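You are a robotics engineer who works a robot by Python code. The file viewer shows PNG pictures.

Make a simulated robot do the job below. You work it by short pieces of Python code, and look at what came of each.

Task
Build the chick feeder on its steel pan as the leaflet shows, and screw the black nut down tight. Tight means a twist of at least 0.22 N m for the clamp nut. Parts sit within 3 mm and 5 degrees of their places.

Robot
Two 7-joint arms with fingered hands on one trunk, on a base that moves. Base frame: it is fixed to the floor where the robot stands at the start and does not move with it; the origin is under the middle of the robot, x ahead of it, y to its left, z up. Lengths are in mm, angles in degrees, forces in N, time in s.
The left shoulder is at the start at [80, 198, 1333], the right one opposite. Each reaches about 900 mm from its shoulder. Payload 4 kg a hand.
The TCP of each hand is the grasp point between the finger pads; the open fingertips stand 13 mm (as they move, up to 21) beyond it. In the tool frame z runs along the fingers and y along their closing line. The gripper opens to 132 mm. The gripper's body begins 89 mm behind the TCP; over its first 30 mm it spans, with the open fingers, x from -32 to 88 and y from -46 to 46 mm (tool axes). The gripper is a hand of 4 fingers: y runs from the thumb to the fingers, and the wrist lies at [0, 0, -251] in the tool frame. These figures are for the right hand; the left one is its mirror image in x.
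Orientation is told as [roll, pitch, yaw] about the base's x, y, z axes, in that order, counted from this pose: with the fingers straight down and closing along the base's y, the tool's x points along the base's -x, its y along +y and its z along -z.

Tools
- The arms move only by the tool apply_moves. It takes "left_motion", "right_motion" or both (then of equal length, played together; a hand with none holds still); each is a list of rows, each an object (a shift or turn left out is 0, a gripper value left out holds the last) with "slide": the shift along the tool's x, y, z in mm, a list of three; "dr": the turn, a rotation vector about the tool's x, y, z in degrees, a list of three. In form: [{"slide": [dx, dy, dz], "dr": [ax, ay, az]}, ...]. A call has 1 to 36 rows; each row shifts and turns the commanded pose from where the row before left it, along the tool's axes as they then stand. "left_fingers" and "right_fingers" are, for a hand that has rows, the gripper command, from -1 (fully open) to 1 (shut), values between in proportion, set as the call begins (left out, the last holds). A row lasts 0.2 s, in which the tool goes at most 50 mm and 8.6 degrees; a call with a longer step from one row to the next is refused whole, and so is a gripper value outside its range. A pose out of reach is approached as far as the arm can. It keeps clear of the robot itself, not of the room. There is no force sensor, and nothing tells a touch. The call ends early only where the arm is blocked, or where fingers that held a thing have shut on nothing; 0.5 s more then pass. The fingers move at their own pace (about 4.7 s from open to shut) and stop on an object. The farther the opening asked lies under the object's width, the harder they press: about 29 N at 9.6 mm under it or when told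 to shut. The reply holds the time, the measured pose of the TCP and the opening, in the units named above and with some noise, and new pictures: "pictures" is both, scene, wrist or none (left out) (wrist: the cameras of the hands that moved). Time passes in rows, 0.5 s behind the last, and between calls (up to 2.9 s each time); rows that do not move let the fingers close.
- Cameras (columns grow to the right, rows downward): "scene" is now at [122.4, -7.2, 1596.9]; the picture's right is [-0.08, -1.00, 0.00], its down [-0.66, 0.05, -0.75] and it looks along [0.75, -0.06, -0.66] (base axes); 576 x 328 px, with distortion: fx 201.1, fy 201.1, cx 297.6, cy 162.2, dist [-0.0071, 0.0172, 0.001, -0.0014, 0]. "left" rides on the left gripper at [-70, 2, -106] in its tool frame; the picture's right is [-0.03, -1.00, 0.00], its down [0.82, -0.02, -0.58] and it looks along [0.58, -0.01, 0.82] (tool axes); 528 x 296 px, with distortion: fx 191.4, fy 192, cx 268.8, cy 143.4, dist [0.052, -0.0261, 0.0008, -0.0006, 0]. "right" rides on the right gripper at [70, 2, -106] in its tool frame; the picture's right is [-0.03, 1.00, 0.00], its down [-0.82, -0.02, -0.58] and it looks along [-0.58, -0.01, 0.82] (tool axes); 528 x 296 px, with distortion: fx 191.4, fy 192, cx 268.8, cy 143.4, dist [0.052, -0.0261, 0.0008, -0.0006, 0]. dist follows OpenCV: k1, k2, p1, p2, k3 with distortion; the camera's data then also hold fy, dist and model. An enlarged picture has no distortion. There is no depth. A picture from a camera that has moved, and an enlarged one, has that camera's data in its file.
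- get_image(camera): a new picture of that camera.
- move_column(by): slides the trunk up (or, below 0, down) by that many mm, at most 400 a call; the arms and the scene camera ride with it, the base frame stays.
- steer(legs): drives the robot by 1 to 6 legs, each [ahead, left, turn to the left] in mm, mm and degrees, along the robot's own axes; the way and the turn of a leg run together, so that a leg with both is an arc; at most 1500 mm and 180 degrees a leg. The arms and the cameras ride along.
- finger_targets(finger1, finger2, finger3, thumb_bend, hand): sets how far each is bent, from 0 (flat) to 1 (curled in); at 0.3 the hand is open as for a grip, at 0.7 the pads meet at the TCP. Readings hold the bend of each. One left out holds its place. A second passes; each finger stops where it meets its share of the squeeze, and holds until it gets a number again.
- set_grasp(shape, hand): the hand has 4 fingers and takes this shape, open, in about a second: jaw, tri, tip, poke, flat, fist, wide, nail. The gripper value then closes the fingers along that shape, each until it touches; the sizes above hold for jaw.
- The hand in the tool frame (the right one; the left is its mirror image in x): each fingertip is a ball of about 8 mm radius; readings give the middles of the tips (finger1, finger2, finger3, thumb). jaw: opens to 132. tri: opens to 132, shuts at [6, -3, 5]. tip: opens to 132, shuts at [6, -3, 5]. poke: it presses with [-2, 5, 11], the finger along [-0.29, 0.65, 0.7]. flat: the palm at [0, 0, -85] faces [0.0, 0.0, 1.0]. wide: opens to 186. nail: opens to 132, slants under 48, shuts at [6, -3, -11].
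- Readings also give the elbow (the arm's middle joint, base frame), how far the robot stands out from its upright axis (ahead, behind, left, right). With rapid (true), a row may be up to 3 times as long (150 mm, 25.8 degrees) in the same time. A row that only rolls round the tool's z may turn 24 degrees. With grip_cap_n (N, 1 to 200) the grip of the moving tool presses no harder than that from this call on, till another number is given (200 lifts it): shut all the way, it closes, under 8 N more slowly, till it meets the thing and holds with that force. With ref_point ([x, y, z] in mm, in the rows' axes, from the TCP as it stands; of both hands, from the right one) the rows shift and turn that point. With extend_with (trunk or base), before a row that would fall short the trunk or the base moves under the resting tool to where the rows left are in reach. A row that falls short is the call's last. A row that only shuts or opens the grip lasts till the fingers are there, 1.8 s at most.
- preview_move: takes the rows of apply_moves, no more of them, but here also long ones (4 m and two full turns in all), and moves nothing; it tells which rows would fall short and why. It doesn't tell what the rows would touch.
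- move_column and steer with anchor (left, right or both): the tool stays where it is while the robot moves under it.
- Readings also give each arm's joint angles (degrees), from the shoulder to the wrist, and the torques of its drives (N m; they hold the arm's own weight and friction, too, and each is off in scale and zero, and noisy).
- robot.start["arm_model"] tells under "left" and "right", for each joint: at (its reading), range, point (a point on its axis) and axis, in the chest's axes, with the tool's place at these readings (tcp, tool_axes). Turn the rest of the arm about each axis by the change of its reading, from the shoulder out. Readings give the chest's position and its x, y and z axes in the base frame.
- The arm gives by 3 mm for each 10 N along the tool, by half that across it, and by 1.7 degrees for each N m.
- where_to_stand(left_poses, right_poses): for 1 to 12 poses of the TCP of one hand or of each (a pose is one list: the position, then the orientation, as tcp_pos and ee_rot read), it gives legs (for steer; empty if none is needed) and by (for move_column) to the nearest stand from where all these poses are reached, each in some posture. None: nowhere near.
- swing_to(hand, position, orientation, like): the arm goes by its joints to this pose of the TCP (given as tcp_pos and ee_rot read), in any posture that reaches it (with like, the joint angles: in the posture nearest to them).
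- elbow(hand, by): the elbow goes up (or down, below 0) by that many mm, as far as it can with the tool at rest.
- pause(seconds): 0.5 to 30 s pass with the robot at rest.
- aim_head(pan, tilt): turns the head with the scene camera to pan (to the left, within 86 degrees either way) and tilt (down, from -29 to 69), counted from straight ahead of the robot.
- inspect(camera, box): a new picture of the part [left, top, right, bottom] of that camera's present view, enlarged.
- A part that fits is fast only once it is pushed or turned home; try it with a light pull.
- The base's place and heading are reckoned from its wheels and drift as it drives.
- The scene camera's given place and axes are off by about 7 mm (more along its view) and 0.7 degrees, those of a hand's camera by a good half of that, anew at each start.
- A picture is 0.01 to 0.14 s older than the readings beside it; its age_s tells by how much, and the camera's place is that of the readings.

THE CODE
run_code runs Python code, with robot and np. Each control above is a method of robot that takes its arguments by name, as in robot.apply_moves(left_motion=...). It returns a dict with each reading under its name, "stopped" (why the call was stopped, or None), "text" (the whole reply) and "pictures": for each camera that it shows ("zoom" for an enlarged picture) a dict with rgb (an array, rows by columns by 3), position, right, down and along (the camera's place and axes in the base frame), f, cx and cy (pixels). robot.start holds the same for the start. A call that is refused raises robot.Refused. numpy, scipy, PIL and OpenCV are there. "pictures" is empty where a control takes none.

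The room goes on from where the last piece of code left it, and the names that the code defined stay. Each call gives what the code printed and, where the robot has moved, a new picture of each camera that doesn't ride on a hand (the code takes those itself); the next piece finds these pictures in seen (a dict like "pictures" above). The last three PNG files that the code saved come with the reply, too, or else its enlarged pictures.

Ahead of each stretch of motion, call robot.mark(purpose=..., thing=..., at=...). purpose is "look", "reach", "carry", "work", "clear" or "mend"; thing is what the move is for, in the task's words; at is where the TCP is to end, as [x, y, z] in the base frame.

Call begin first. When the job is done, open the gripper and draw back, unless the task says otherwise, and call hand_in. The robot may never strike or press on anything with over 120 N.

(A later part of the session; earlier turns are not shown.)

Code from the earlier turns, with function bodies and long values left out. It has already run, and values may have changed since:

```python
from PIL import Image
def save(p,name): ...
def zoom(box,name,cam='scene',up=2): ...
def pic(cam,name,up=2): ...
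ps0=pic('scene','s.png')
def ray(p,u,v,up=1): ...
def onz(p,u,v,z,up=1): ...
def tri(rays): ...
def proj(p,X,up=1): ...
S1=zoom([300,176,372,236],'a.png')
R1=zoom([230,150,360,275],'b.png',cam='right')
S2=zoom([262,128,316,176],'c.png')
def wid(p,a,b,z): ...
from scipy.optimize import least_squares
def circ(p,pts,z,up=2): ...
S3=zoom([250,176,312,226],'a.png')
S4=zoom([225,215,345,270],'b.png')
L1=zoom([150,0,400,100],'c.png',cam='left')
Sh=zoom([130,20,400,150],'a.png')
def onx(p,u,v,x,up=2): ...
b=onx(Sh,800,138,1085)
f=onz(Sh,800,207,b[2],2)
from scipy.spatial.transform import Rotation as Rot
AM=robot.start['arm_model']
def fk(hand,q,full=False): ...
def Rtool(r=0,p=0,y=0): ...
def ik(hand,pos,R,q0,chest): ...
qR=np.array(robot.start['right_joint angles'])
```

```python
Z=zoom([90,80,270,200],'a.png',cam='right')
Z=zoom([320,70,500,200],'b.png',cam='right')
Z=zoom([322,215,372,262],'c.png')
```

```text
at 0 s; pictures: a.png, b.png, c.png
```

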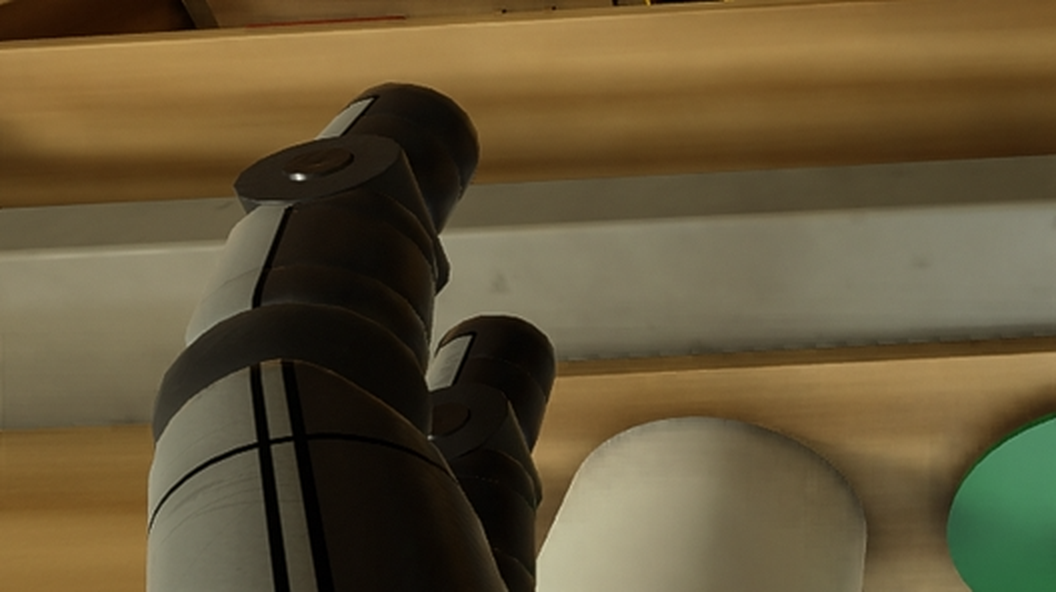

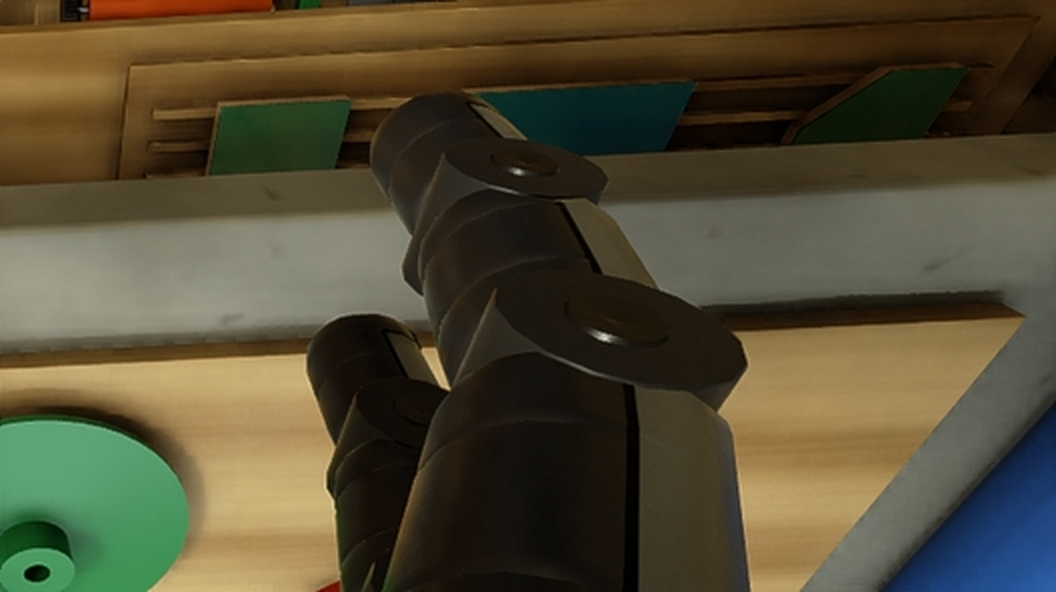

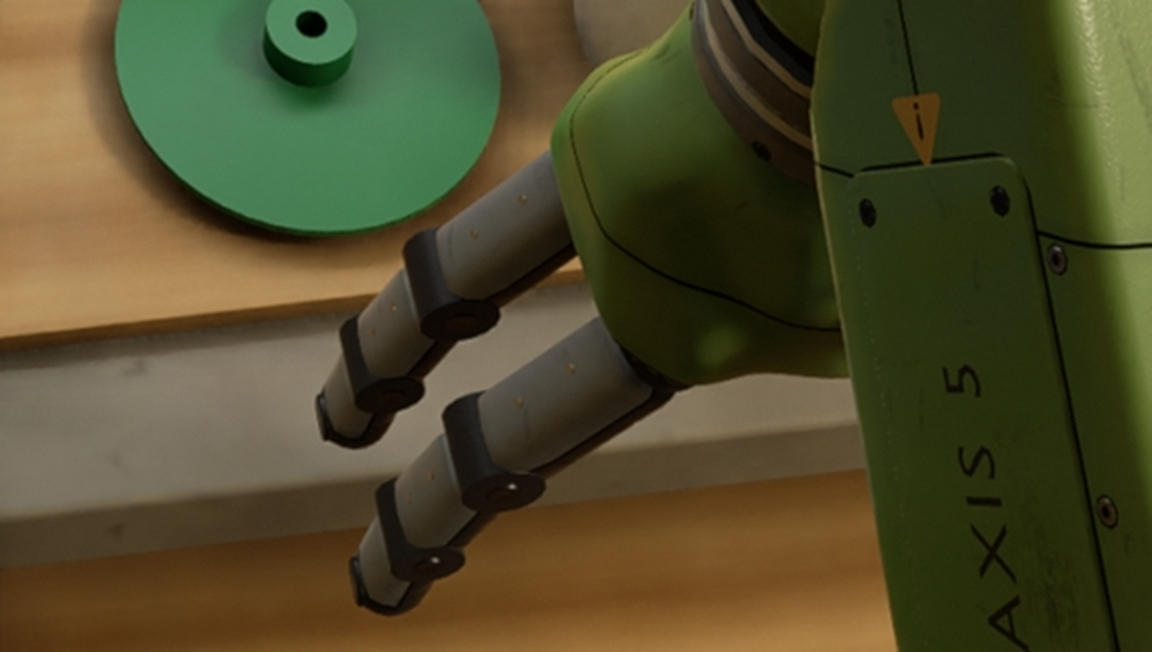

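```python
R2=zoom([170,155,270,275],'a.png',cam='right')
print('tube bottom',circ(R1,[(30,123),(70,85),(145,69),(230,88),(290,130),(314,178)],870))
for z in (970,980,990,1000):print('tube top',z,circ(R1,[(40,393),(120,398),(220,432),(270,475),(282,510),(255,552)],z),circ(S1,[(777,178),(750,210),(741,245),(760,300),(803,343)],z))
print('leaflet bottom',onz(ps0,934,391,858,2),onz(ps0,863,399,858,2), 'block',onz(ps0,868,440,858,2),onz(ps0,808,447,858,2))
for x in (720,760,800): print(x,onx(ps0,760,273,x),onx(ps0,944,258,x))
def Rt(tilt,yaw): return Rtool(0,-tilt,yaw)
chest=np.array([150,0,1382.])
for tilt in (45,60,75,90):
    for yaw in (-20,0,15,30,45):
        R=Rt(tilt,yaw)
        a=ik('right',np.array([975,-20,1020])-R@[18,0,5],R,qR,chest); b=ik('right',np.array([690,15,1035])-R@[18,0,5],R,a[0],chest)
        print(tilt,yaw,a[0].round(0),round(a[1],1),'|',b[0].round(0),round(b[1],1))
```

```text
tube bottom (array([ 588.59, -291.69]), np.float64(50.73109692606672), np.float64(0.3670224342479337))
tube top 970 (array([ 605.46, -295.91]), np.float64(53.03234598250152), np.float64(0.29874581998263683)) (array([ 593.7 , -304.82]), np.float64(49.71087005108927), np.float64(0.19483304745947053))
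tube top 980 (array([ 584.2 , -288.39]), np.float64(48.74863467535264), np.float64(0.2746144936512079)) (array([ 586.18, -300.08]), np.float64(48.917906738810366), np.float64(0.19172516665742975))
tube top 990 (array([ 562.95, -280.87]), np.float64(44.464923368213555), np.float64(0.25048316731984477)) (array([ 578.66, -295.33]), np.float64(48.12494342654412), np.float64(0.18861728585534962))
tube top 1000 (array([ 541.69, -273.35]), np.float64(40.18121206106367), np.float64(0.22635184098841823)) (array([ 571.14, -290.58]), np.float64(47.33198011428334), np.float64(0.1855094050532311))
leaflet bottom [ 670.42 -848.73  858.  ] [ 659.84 -669.7   858.  ] block [ 555.36 -617.13  858.  ] [ 548.74 -483.27  858.  ]
720 [ 720.   -359.52 1181.16] [ 720.   -708.32 1196.4 ]
760 [ 760.   -383.1  1153.33] [ 760.   -755.25 1169.59]
800 [ 800.   -406.68 1125.51] [ 800.   -802.18 1142.78]
45 -20 [-22.  75. -12.  19. 127.  59. 131.] 7.4 | [-45.  90. -26.   2. 105.  90. 153.] 152.9
45 0 [-17.  52.  12.  28. 149.  58.  97.] 0.0 | [-36. -11.  42.  92. 124. 102.  88.] 0.0
45 15 [-13.  59. -12.  51. 164.  62.  71.] 3.4 | [-29.   6.   5. 119. 137. 105.  68.] 0.0
45 30 [-13.  57. -12.  57. 164.  72.  56.] 48.2 | [-22.   8.   1. 122. 153. 104.  51.] 0.0
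45 45 [-12.  58. -12.  60. 164.  83.  38.] 87.8 | [-16.  17. -12. 126. 164. 110.  33.] 3.9
60 -20 [-25.  56.   2.  26. 110.  56. 144.] 0.0 | [-48.  -4.  31.  89.  95. 103. 115.] 0.0
60 0 [-18.  35.  22.  37. 142.  44. 110.] 0.0 | [-41. -20.  41.  94. 120.  80. 107.] 0.0
60 15 [-15.  46. -12.  65. 164.  47.  80.] 15.2 | [-32.  -1.  -3. 126. 143.  76.  84.] 0.0
60 30 [-15.  47. -12.  69. 164.  56.  68.] 74.0 | [-23.   4. -12. 132. 164.  76.  63.] 8.4
60 45 [-15.  48. -12.  74. 164.  72.  50.] 127.4 | [-21.  10. -12. 133. 164.  94.  45.] 55.7
75 -20 [-27.  55.  -3.  24.  84.  53. 171.] 0.1 | [-52.  -4.  22.  89.  82.  93. 131.] 0.0
75 0 [-19.  30.  16.  42. 120.  27. 139.] 0.0 | [-44. -22.  32.  97. 106.  63. 129.] 0.0
75 15 [-13.  24.  49.   2.  99.  -3. 172.] 2.3 | [-33. -63.  95.  52. 114.  24. 148.] 0.0
75 30 [ -6.  32.  38.   2. 105. -27. 172.] 11.3 | [-21. -63.  95.  47. 100.  -9. 172.] 27.0
75 45 [ -1.  74. -14.   2. 112. -50. 167.] 0.0 | [  1.  63. -26.   2. 141. -91. 154.] 190.9
90 -20 [-27.  48. -12.  45.  73.  54. 172.] 34.8 | [-54.   7.  -5.  95.  66.  88. 147.] 0.0
90 0 [-20.  38. -12.  61.  87.  22. 172.] 22.8 | [-46.  -4.  -8. 110.  84.  54. 154.] 0.0
90 15 [-12.  38. -11.  54. 164. -10. 111.] 1.2 | [-34. -10.  -8. 116. 106.  24. 151.] 0.0
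90 30 [ -5.  34.  19.  18. 134. -36. 150.] 0.0 | [-19. -48.  62.  71. 118. -13. 158.] 0.0
90 45 [  0.  59. -12.  19. 127. -57. 163.] 12.5 | [  -2.   57.  -26.    2.  164. -105.  147.] 151.9
at 0 s; pictures: a.png
```

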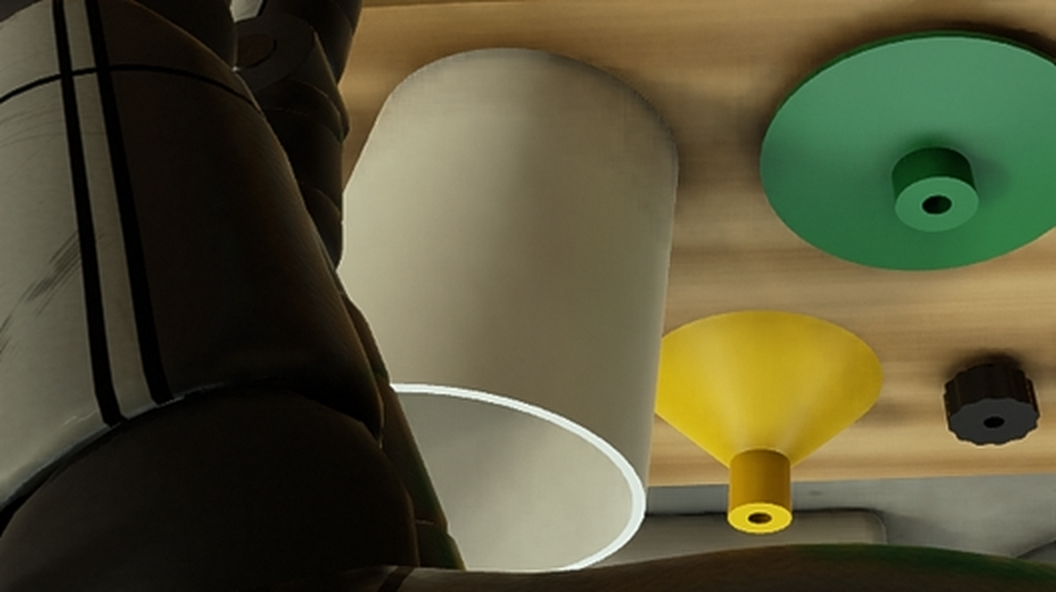

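```python
from PIL import ImageDraw
import cv2
ST=robot.start
def pose(st,h): return np.array(st[h+'_tcp_pos'],float),Rtool(*st[h+'_ee_rot'])
def tips(st,h):
    p,R=pose(st,h);return p+np.array(st[h+'_fingertips'])@R.T
def sphere(p,c,r,n=40):
    o=np.array(p['position']);d=c-o;L=np.linalg.norm(d);d/=L
    a=np.cross(d,[0.3,0.2,1]);a/=np.linalg.norm(a);b=np.cross(d,a);t=np.linspace(0,2*np.pi,n)
    return c-d*r*r/L+r*np.sqrt(1-(r/L)**2)*(np.outer(np.cos(t),a)+np.outer(np.sin(t),b))
def hcirc(c,r,n=72,R=np.eye(3)):
    t=np.linspace(0,2*np.pi,n);return np.array(c)+r*np.c_[np.cos(t),np.sin(t),0*t]@R.T
def over(p,curves,name,up=2,gamma=1,dots=True):
    a=np.asarray(p['rgb']).astype(float)/255
    im=Image.fromarray((255*a**gamma).astype(np.uint8));im=im.resize((im.width*up,im.height*up),Image.LANCZOS);d=ImageDraw.Draw(im)
    for c in curves:
        for u,v in proj(p,c,up): d.ellipse([u-1,v-1,u+1,v+1],fill=(0,255,255))
    im.save(name)
TIP0=np.array([[18,74,5],[-18,74,5],[-18,-74,5],[18,-74,5.]])
def tips0(st,h):
    p,R=pose(st,h);return p+TIP0@R.T
FR=zoom([120,70,430,190],'a.png',cam='right');FL=zoom([110,60,430,190],'b.png',cam='left')
over(FR,[sphere(FR,c,8) for c in tips0(ST,'right')],'a.png',gamma=.6)
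over(FL,[sphere(FL,c,8) for c in tips0(ST,'left')],'b.png',gamma=.6)
over(S4,[sphere(S4,c,8,20) for h in('left','right') for c in tips0(ST,h)],'c.png',gamma=.7)
```

```text
at 0 s; pictures: a.png, b.png, c.png
```

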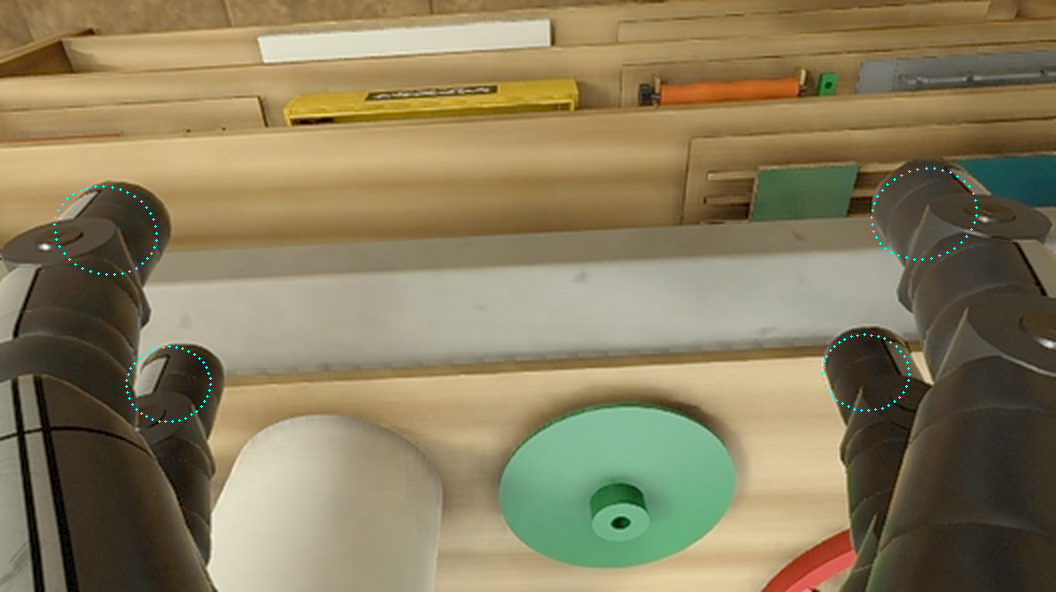

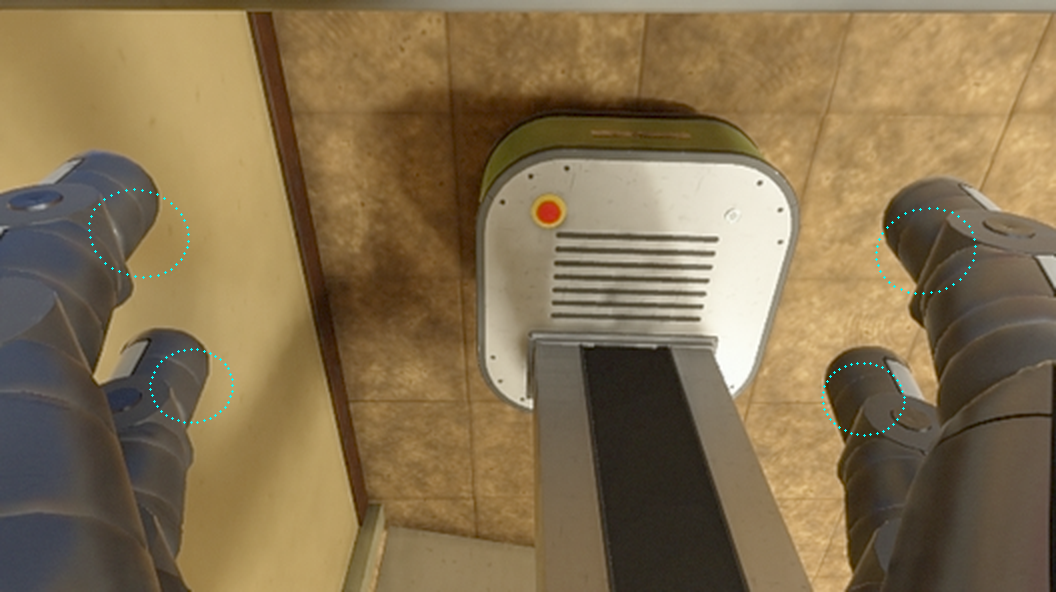

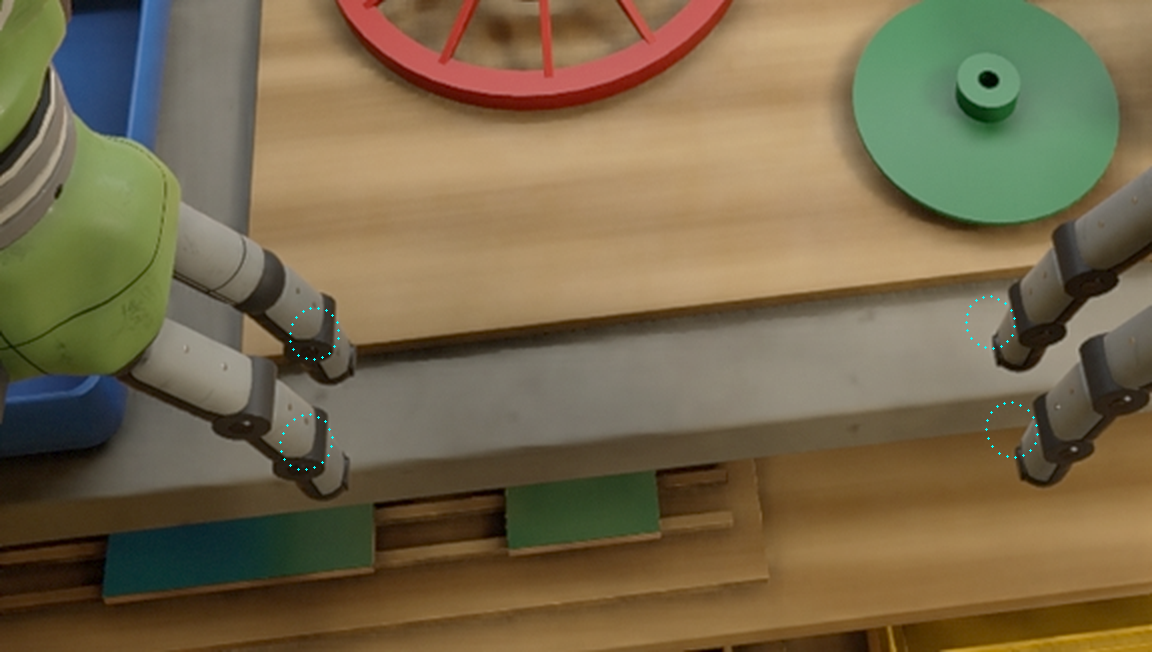

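```python
S5=zoom([305,132,385,178],'a.png'); S6=zoom([188,150,272,192],'b.png'); R3=zoom([400,110,528,240],'c.png',cam='right')
robot.mark(purpose='reach',thing='steel pan',at=[562,-204,1037])
r=robot.move_column(by=50); print(r['stopped'],r['right_tcp_pos'],r['left_tcp_pos'])
ST1=robot.steer(legs=[[150,0,0]]); print(ST1['text'])
```

```text
None [411.3, -204.3, 1035.2] [427.4, 169.7, 1035.4]
time: 3.2
left_tcp_pos: [577.2, 169.9, 1035.4]
left_ee_rot: [-0.1, 0.3, 0.1]
left_finger_gap: 132.0
left_shape: jaw
left_bend: [0.3, 0.3, 0.3, 0.3]
left_fingertips: [[-18.7, 74.6, 4.7], [17.9, 73.3, 4.6], [18.1, -73.6, 4.9], [-17.5, -74.7, 5.3]]
left_joint angles: [-4.6, -38.7, 96.3, 57.9, 113.6, 155.3, -151.7]
left_joint torques: [-0.55, 6.86, 12.57, 7.17, -0.17, 0.09, 0.08]
left_elbow: [285.4, 193.3, 1190.4]
right_tcp_pos: [561.6, -203.4, 1036.5]
right_ee_rot: [-0.1, 0.3, 0.1]
right_finger_gap: 132.0
right_shape: jaw
right_bend: [0.3, 0.3, 0.3, 0.3]
right_fingertips: [[18.5, 74.4, 4.2], [-17.6, 74.0, 5.1], [-18.5, -74.3, 4.6], [17.2, -74.3, 5.0]]
right_joint angles: [1.1, -40.8, 92.3, 66.6, 105.5, 164.2, 14.4]
right_joint torques: [0.29, 8.56, 8.97, 5.27, -0.13, 0.1, -0.01]
right_elbow: [274.9, -196.8, 1178.5]
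trunk travel left (down, up): [-790.0, 50.0]
robot x, y, heading: [147.5, 1.0, -0.1]
stands out: [524.0, 275.0, 275.0, 287.0]
chest position: [153.0, -0.4, 1380.6]
chest axes: [[1.0, 0.0021, -0.0034], [-0.0021, 1.0, 0.0001], [0.0034, -0.0001, 1.0]]
head pan, tilt: [-4.5, 41.0]
at 3 s; pictures: scene, a.png, b.png, c.png
```

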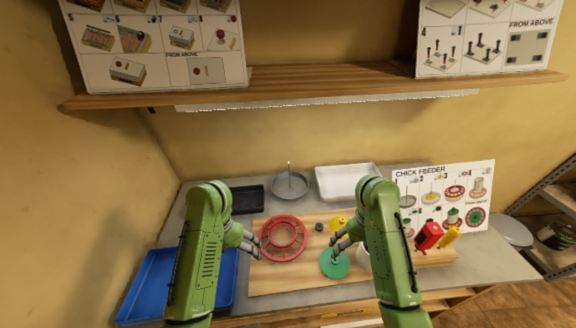

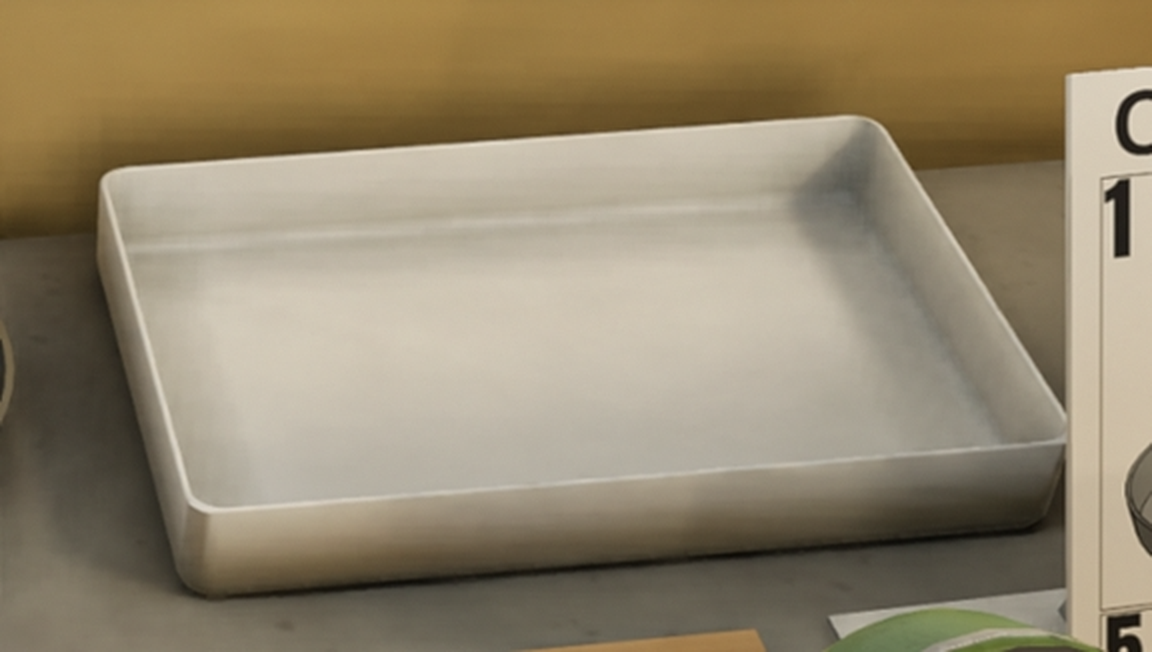

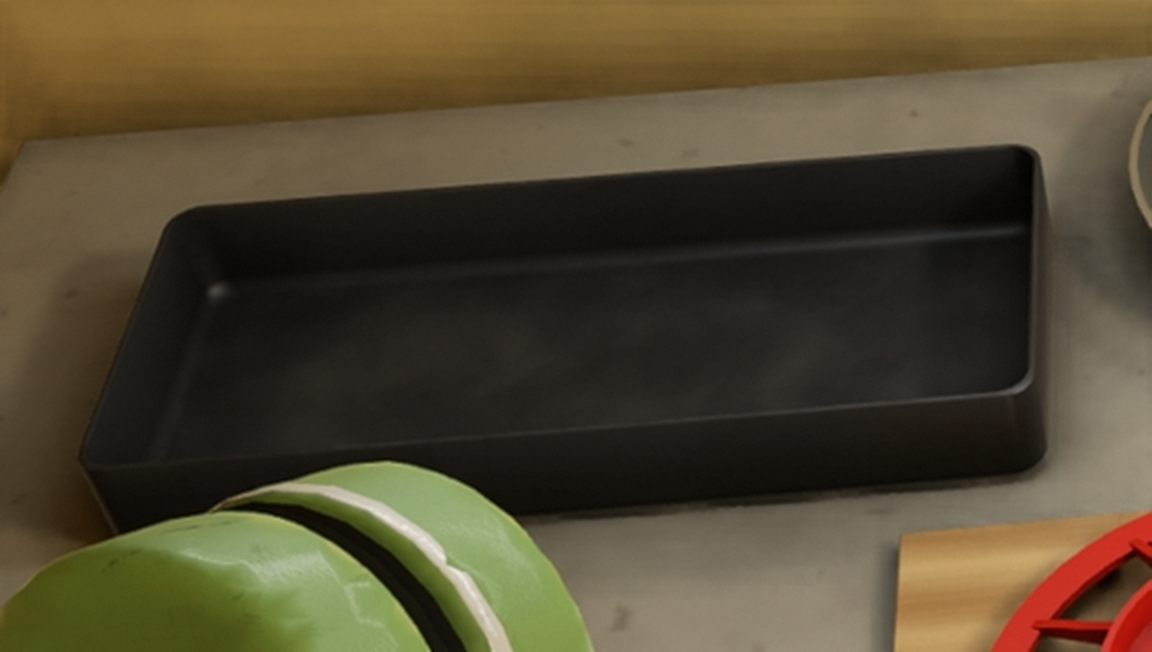

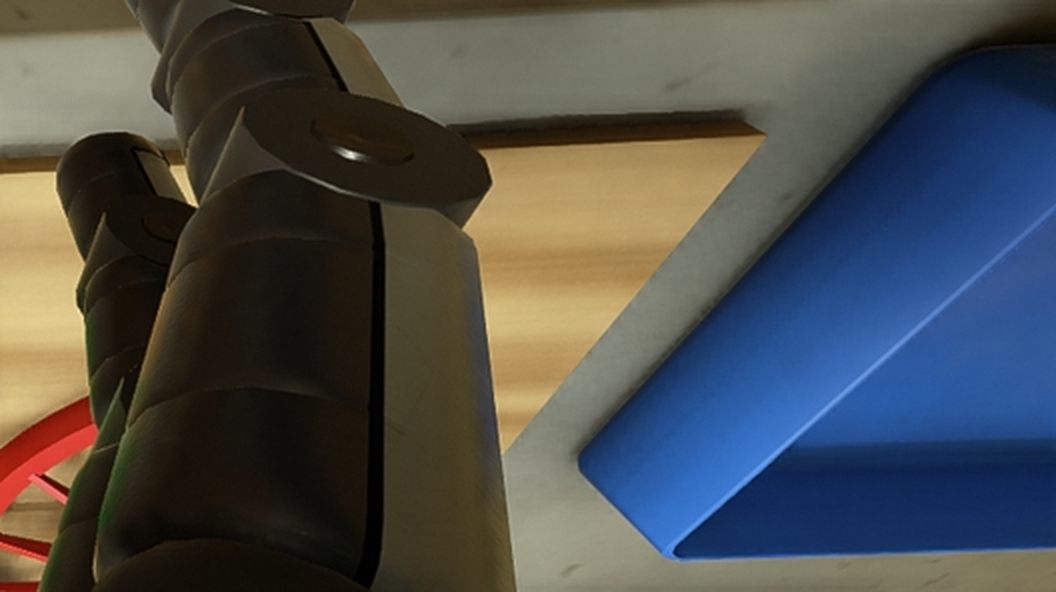

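```python
T1=zoom([262,155,318,205],'a.png'); T2=zoom([242,205,362,300],'b.png'); T3=zoom([250,208,352,266],'c.png')
```

```text
at 3 s; pictures: a.png, b.png, c.png
```

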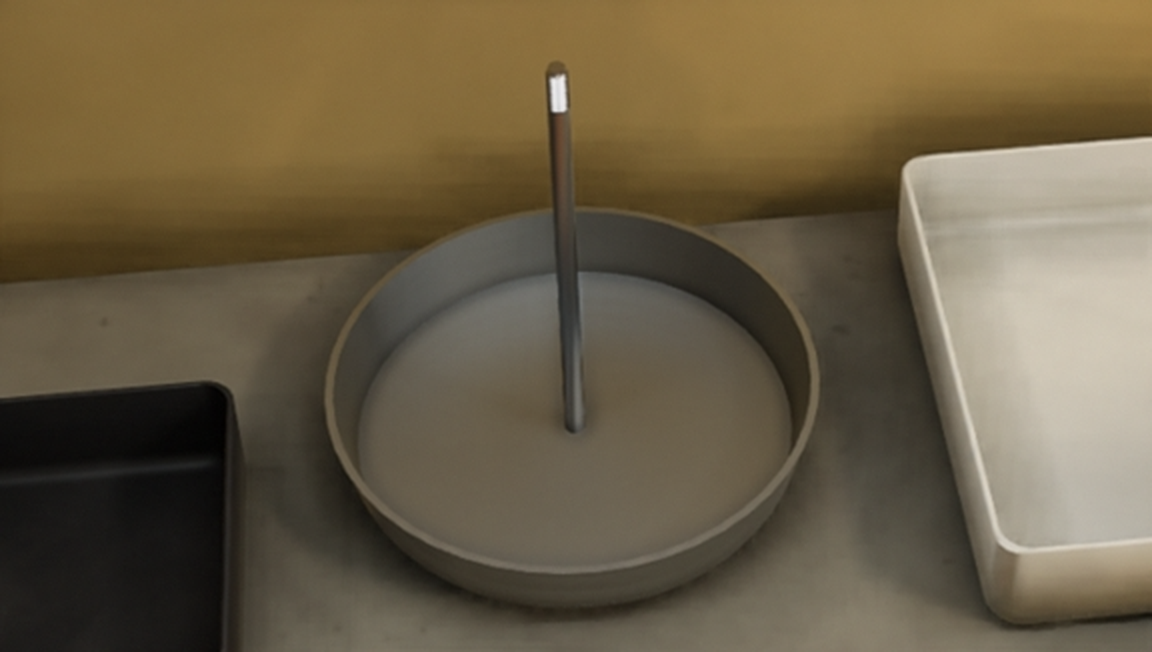

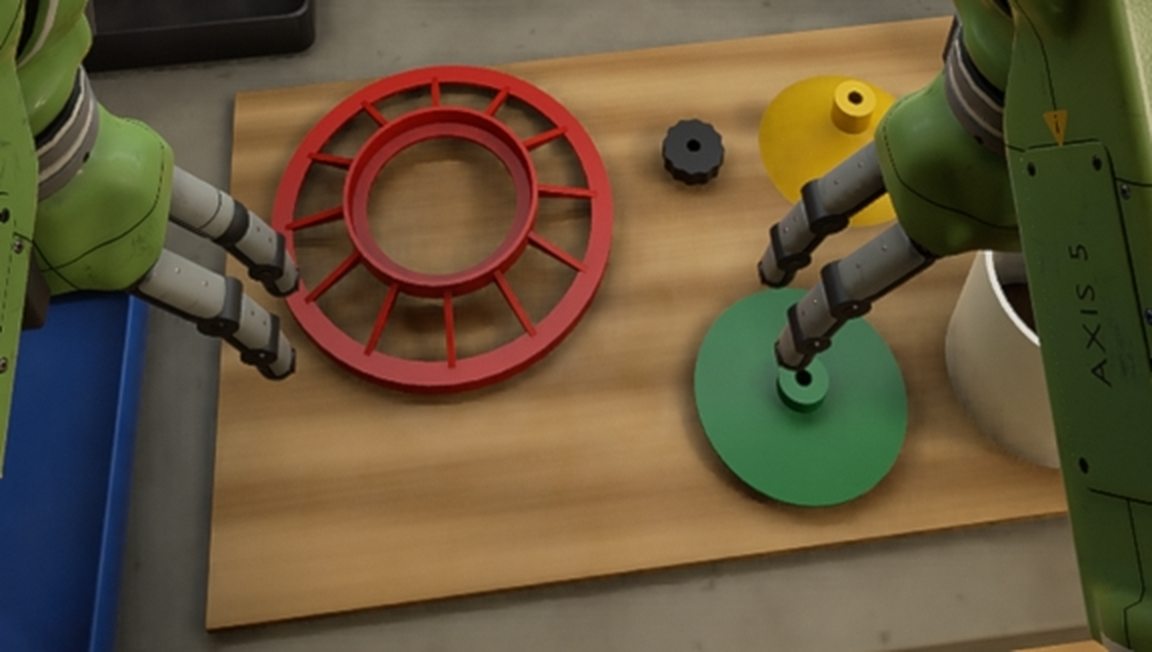

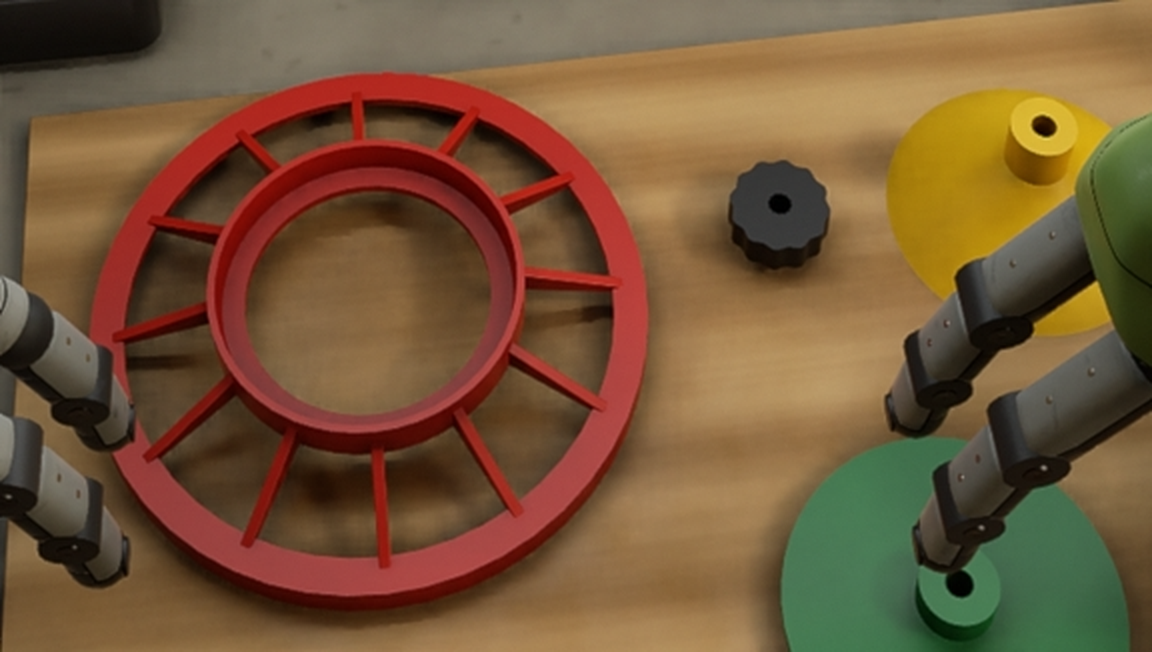

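```python
pl1=pic('left','a.png'); pr1=pic('right','b.png'); T4=zoom([385,155,500,240],'c.png')
```

```text
at 3 s; pictures: a.png, b.png, c.png
```

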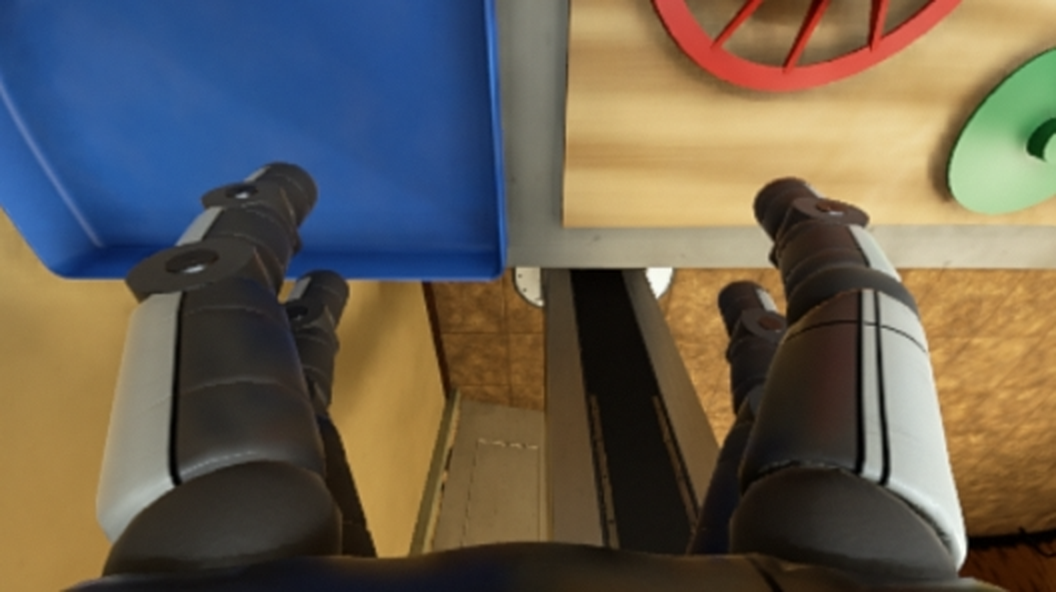

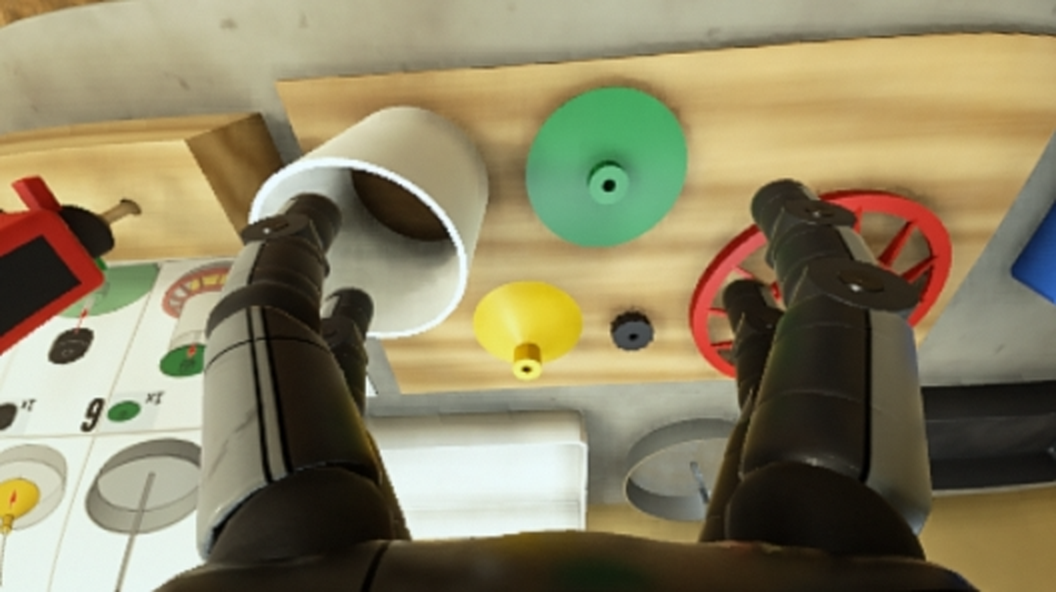

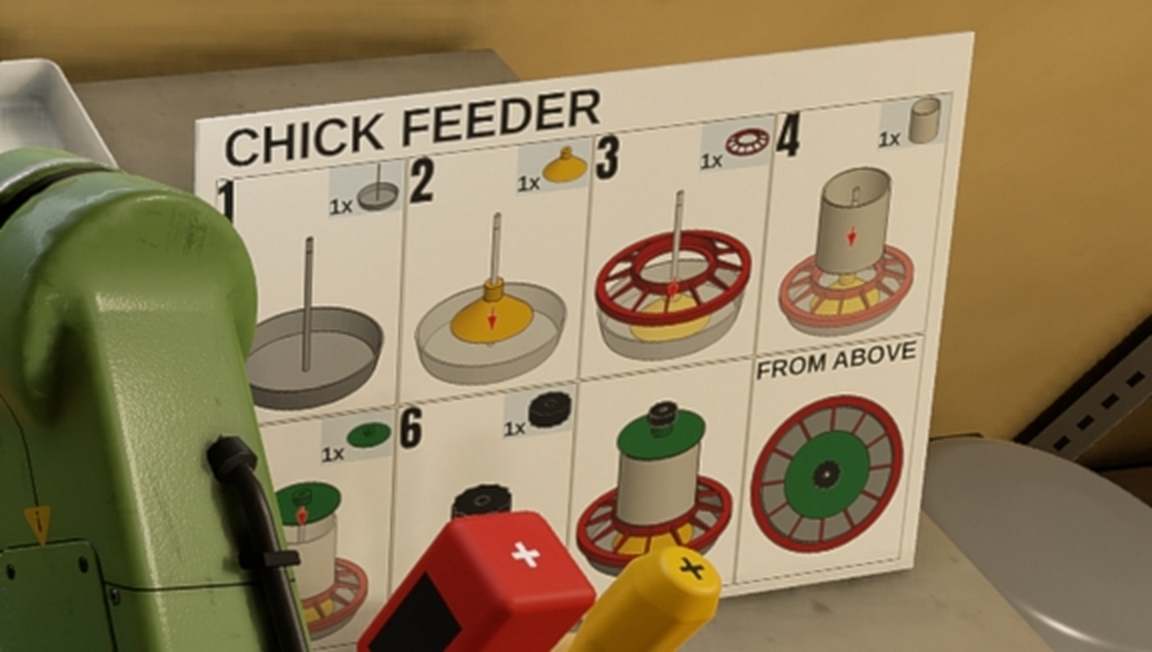

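```python
Z=zoom([0,120,110,225],'a.png',cam='right'); Image.open('a.png').rotate(180).save('a.png')
U1=zoom([230,35,380,205],'b.png',cam='right'); U2=zoom([230,135,380,270],'c.png',cam='right')
```

```text
at 3 s; pictures: a.png, b.png, c.png
```

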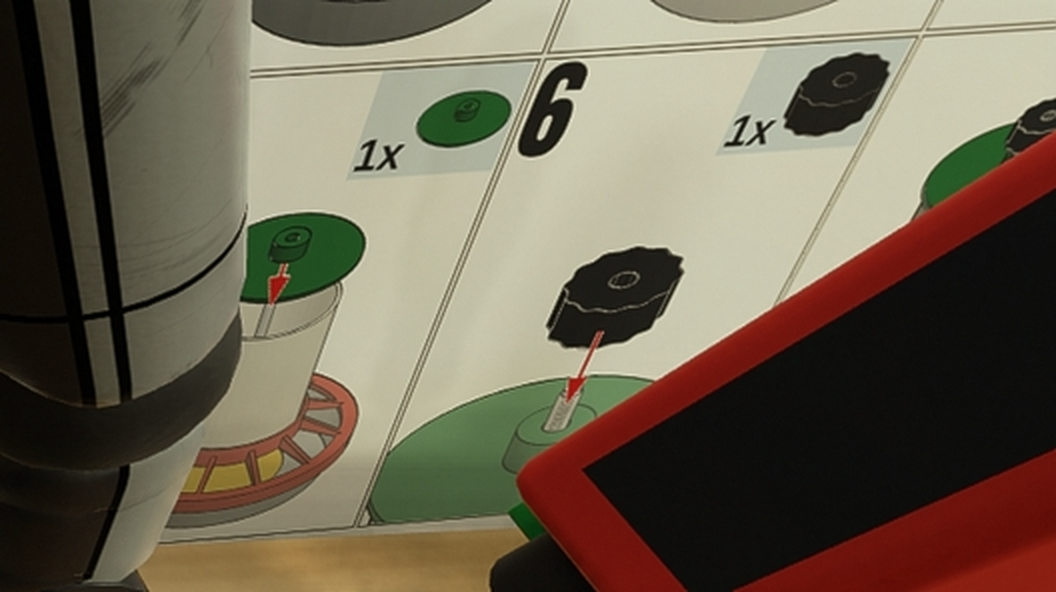

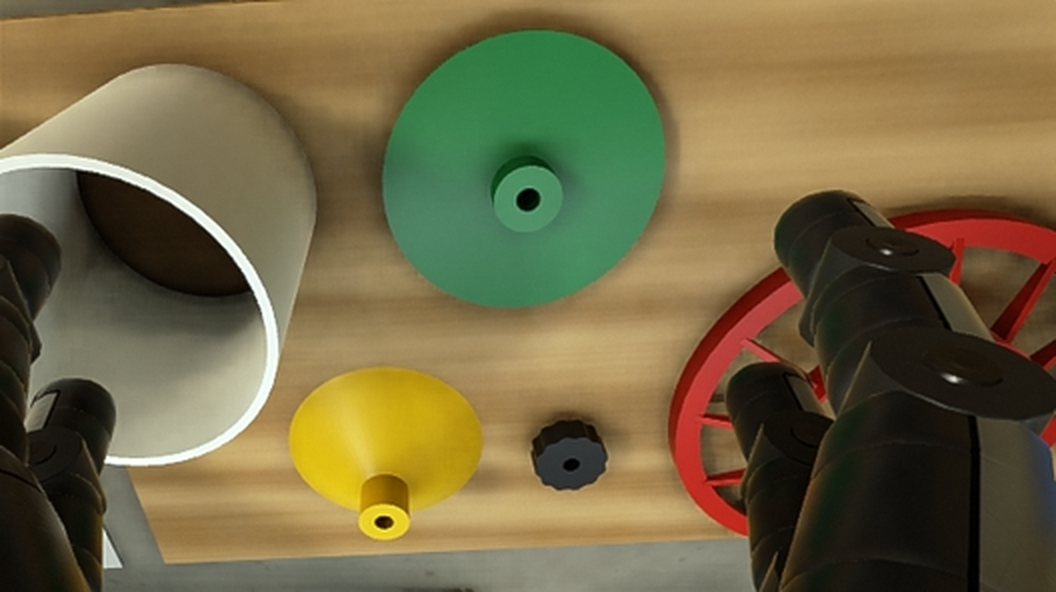

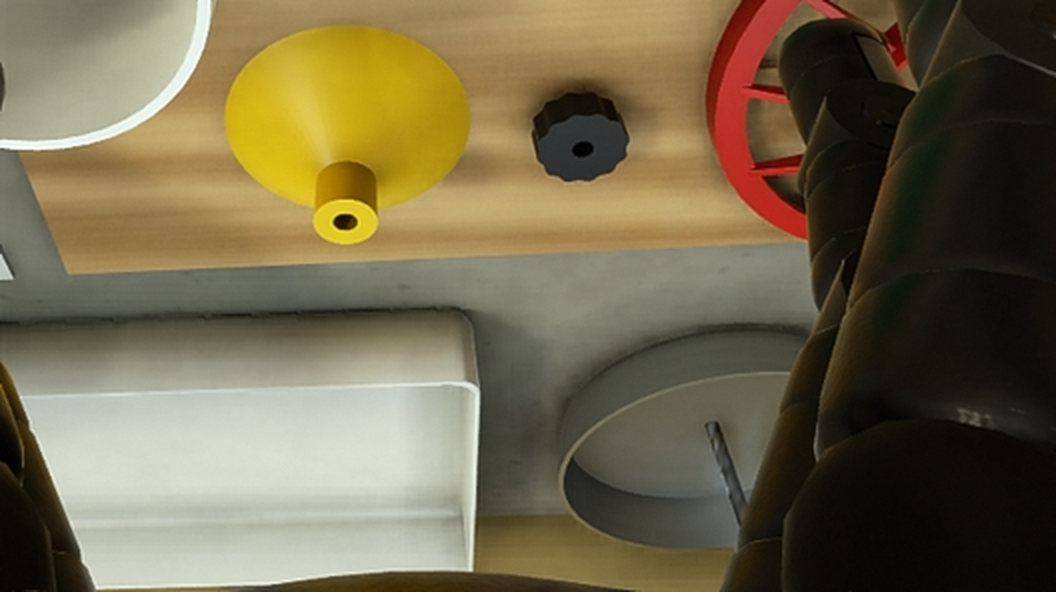

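```python
V1=zoom([270,0,528,130],'a.png',cam='left'); U3=zoom([340,0,528,190],'b.png',cam='right'); U4=zoom([115,30,260,205],'c.png',cam='right')
```

```text
at 3 s; pictures: a.png, b.png, c.png
```

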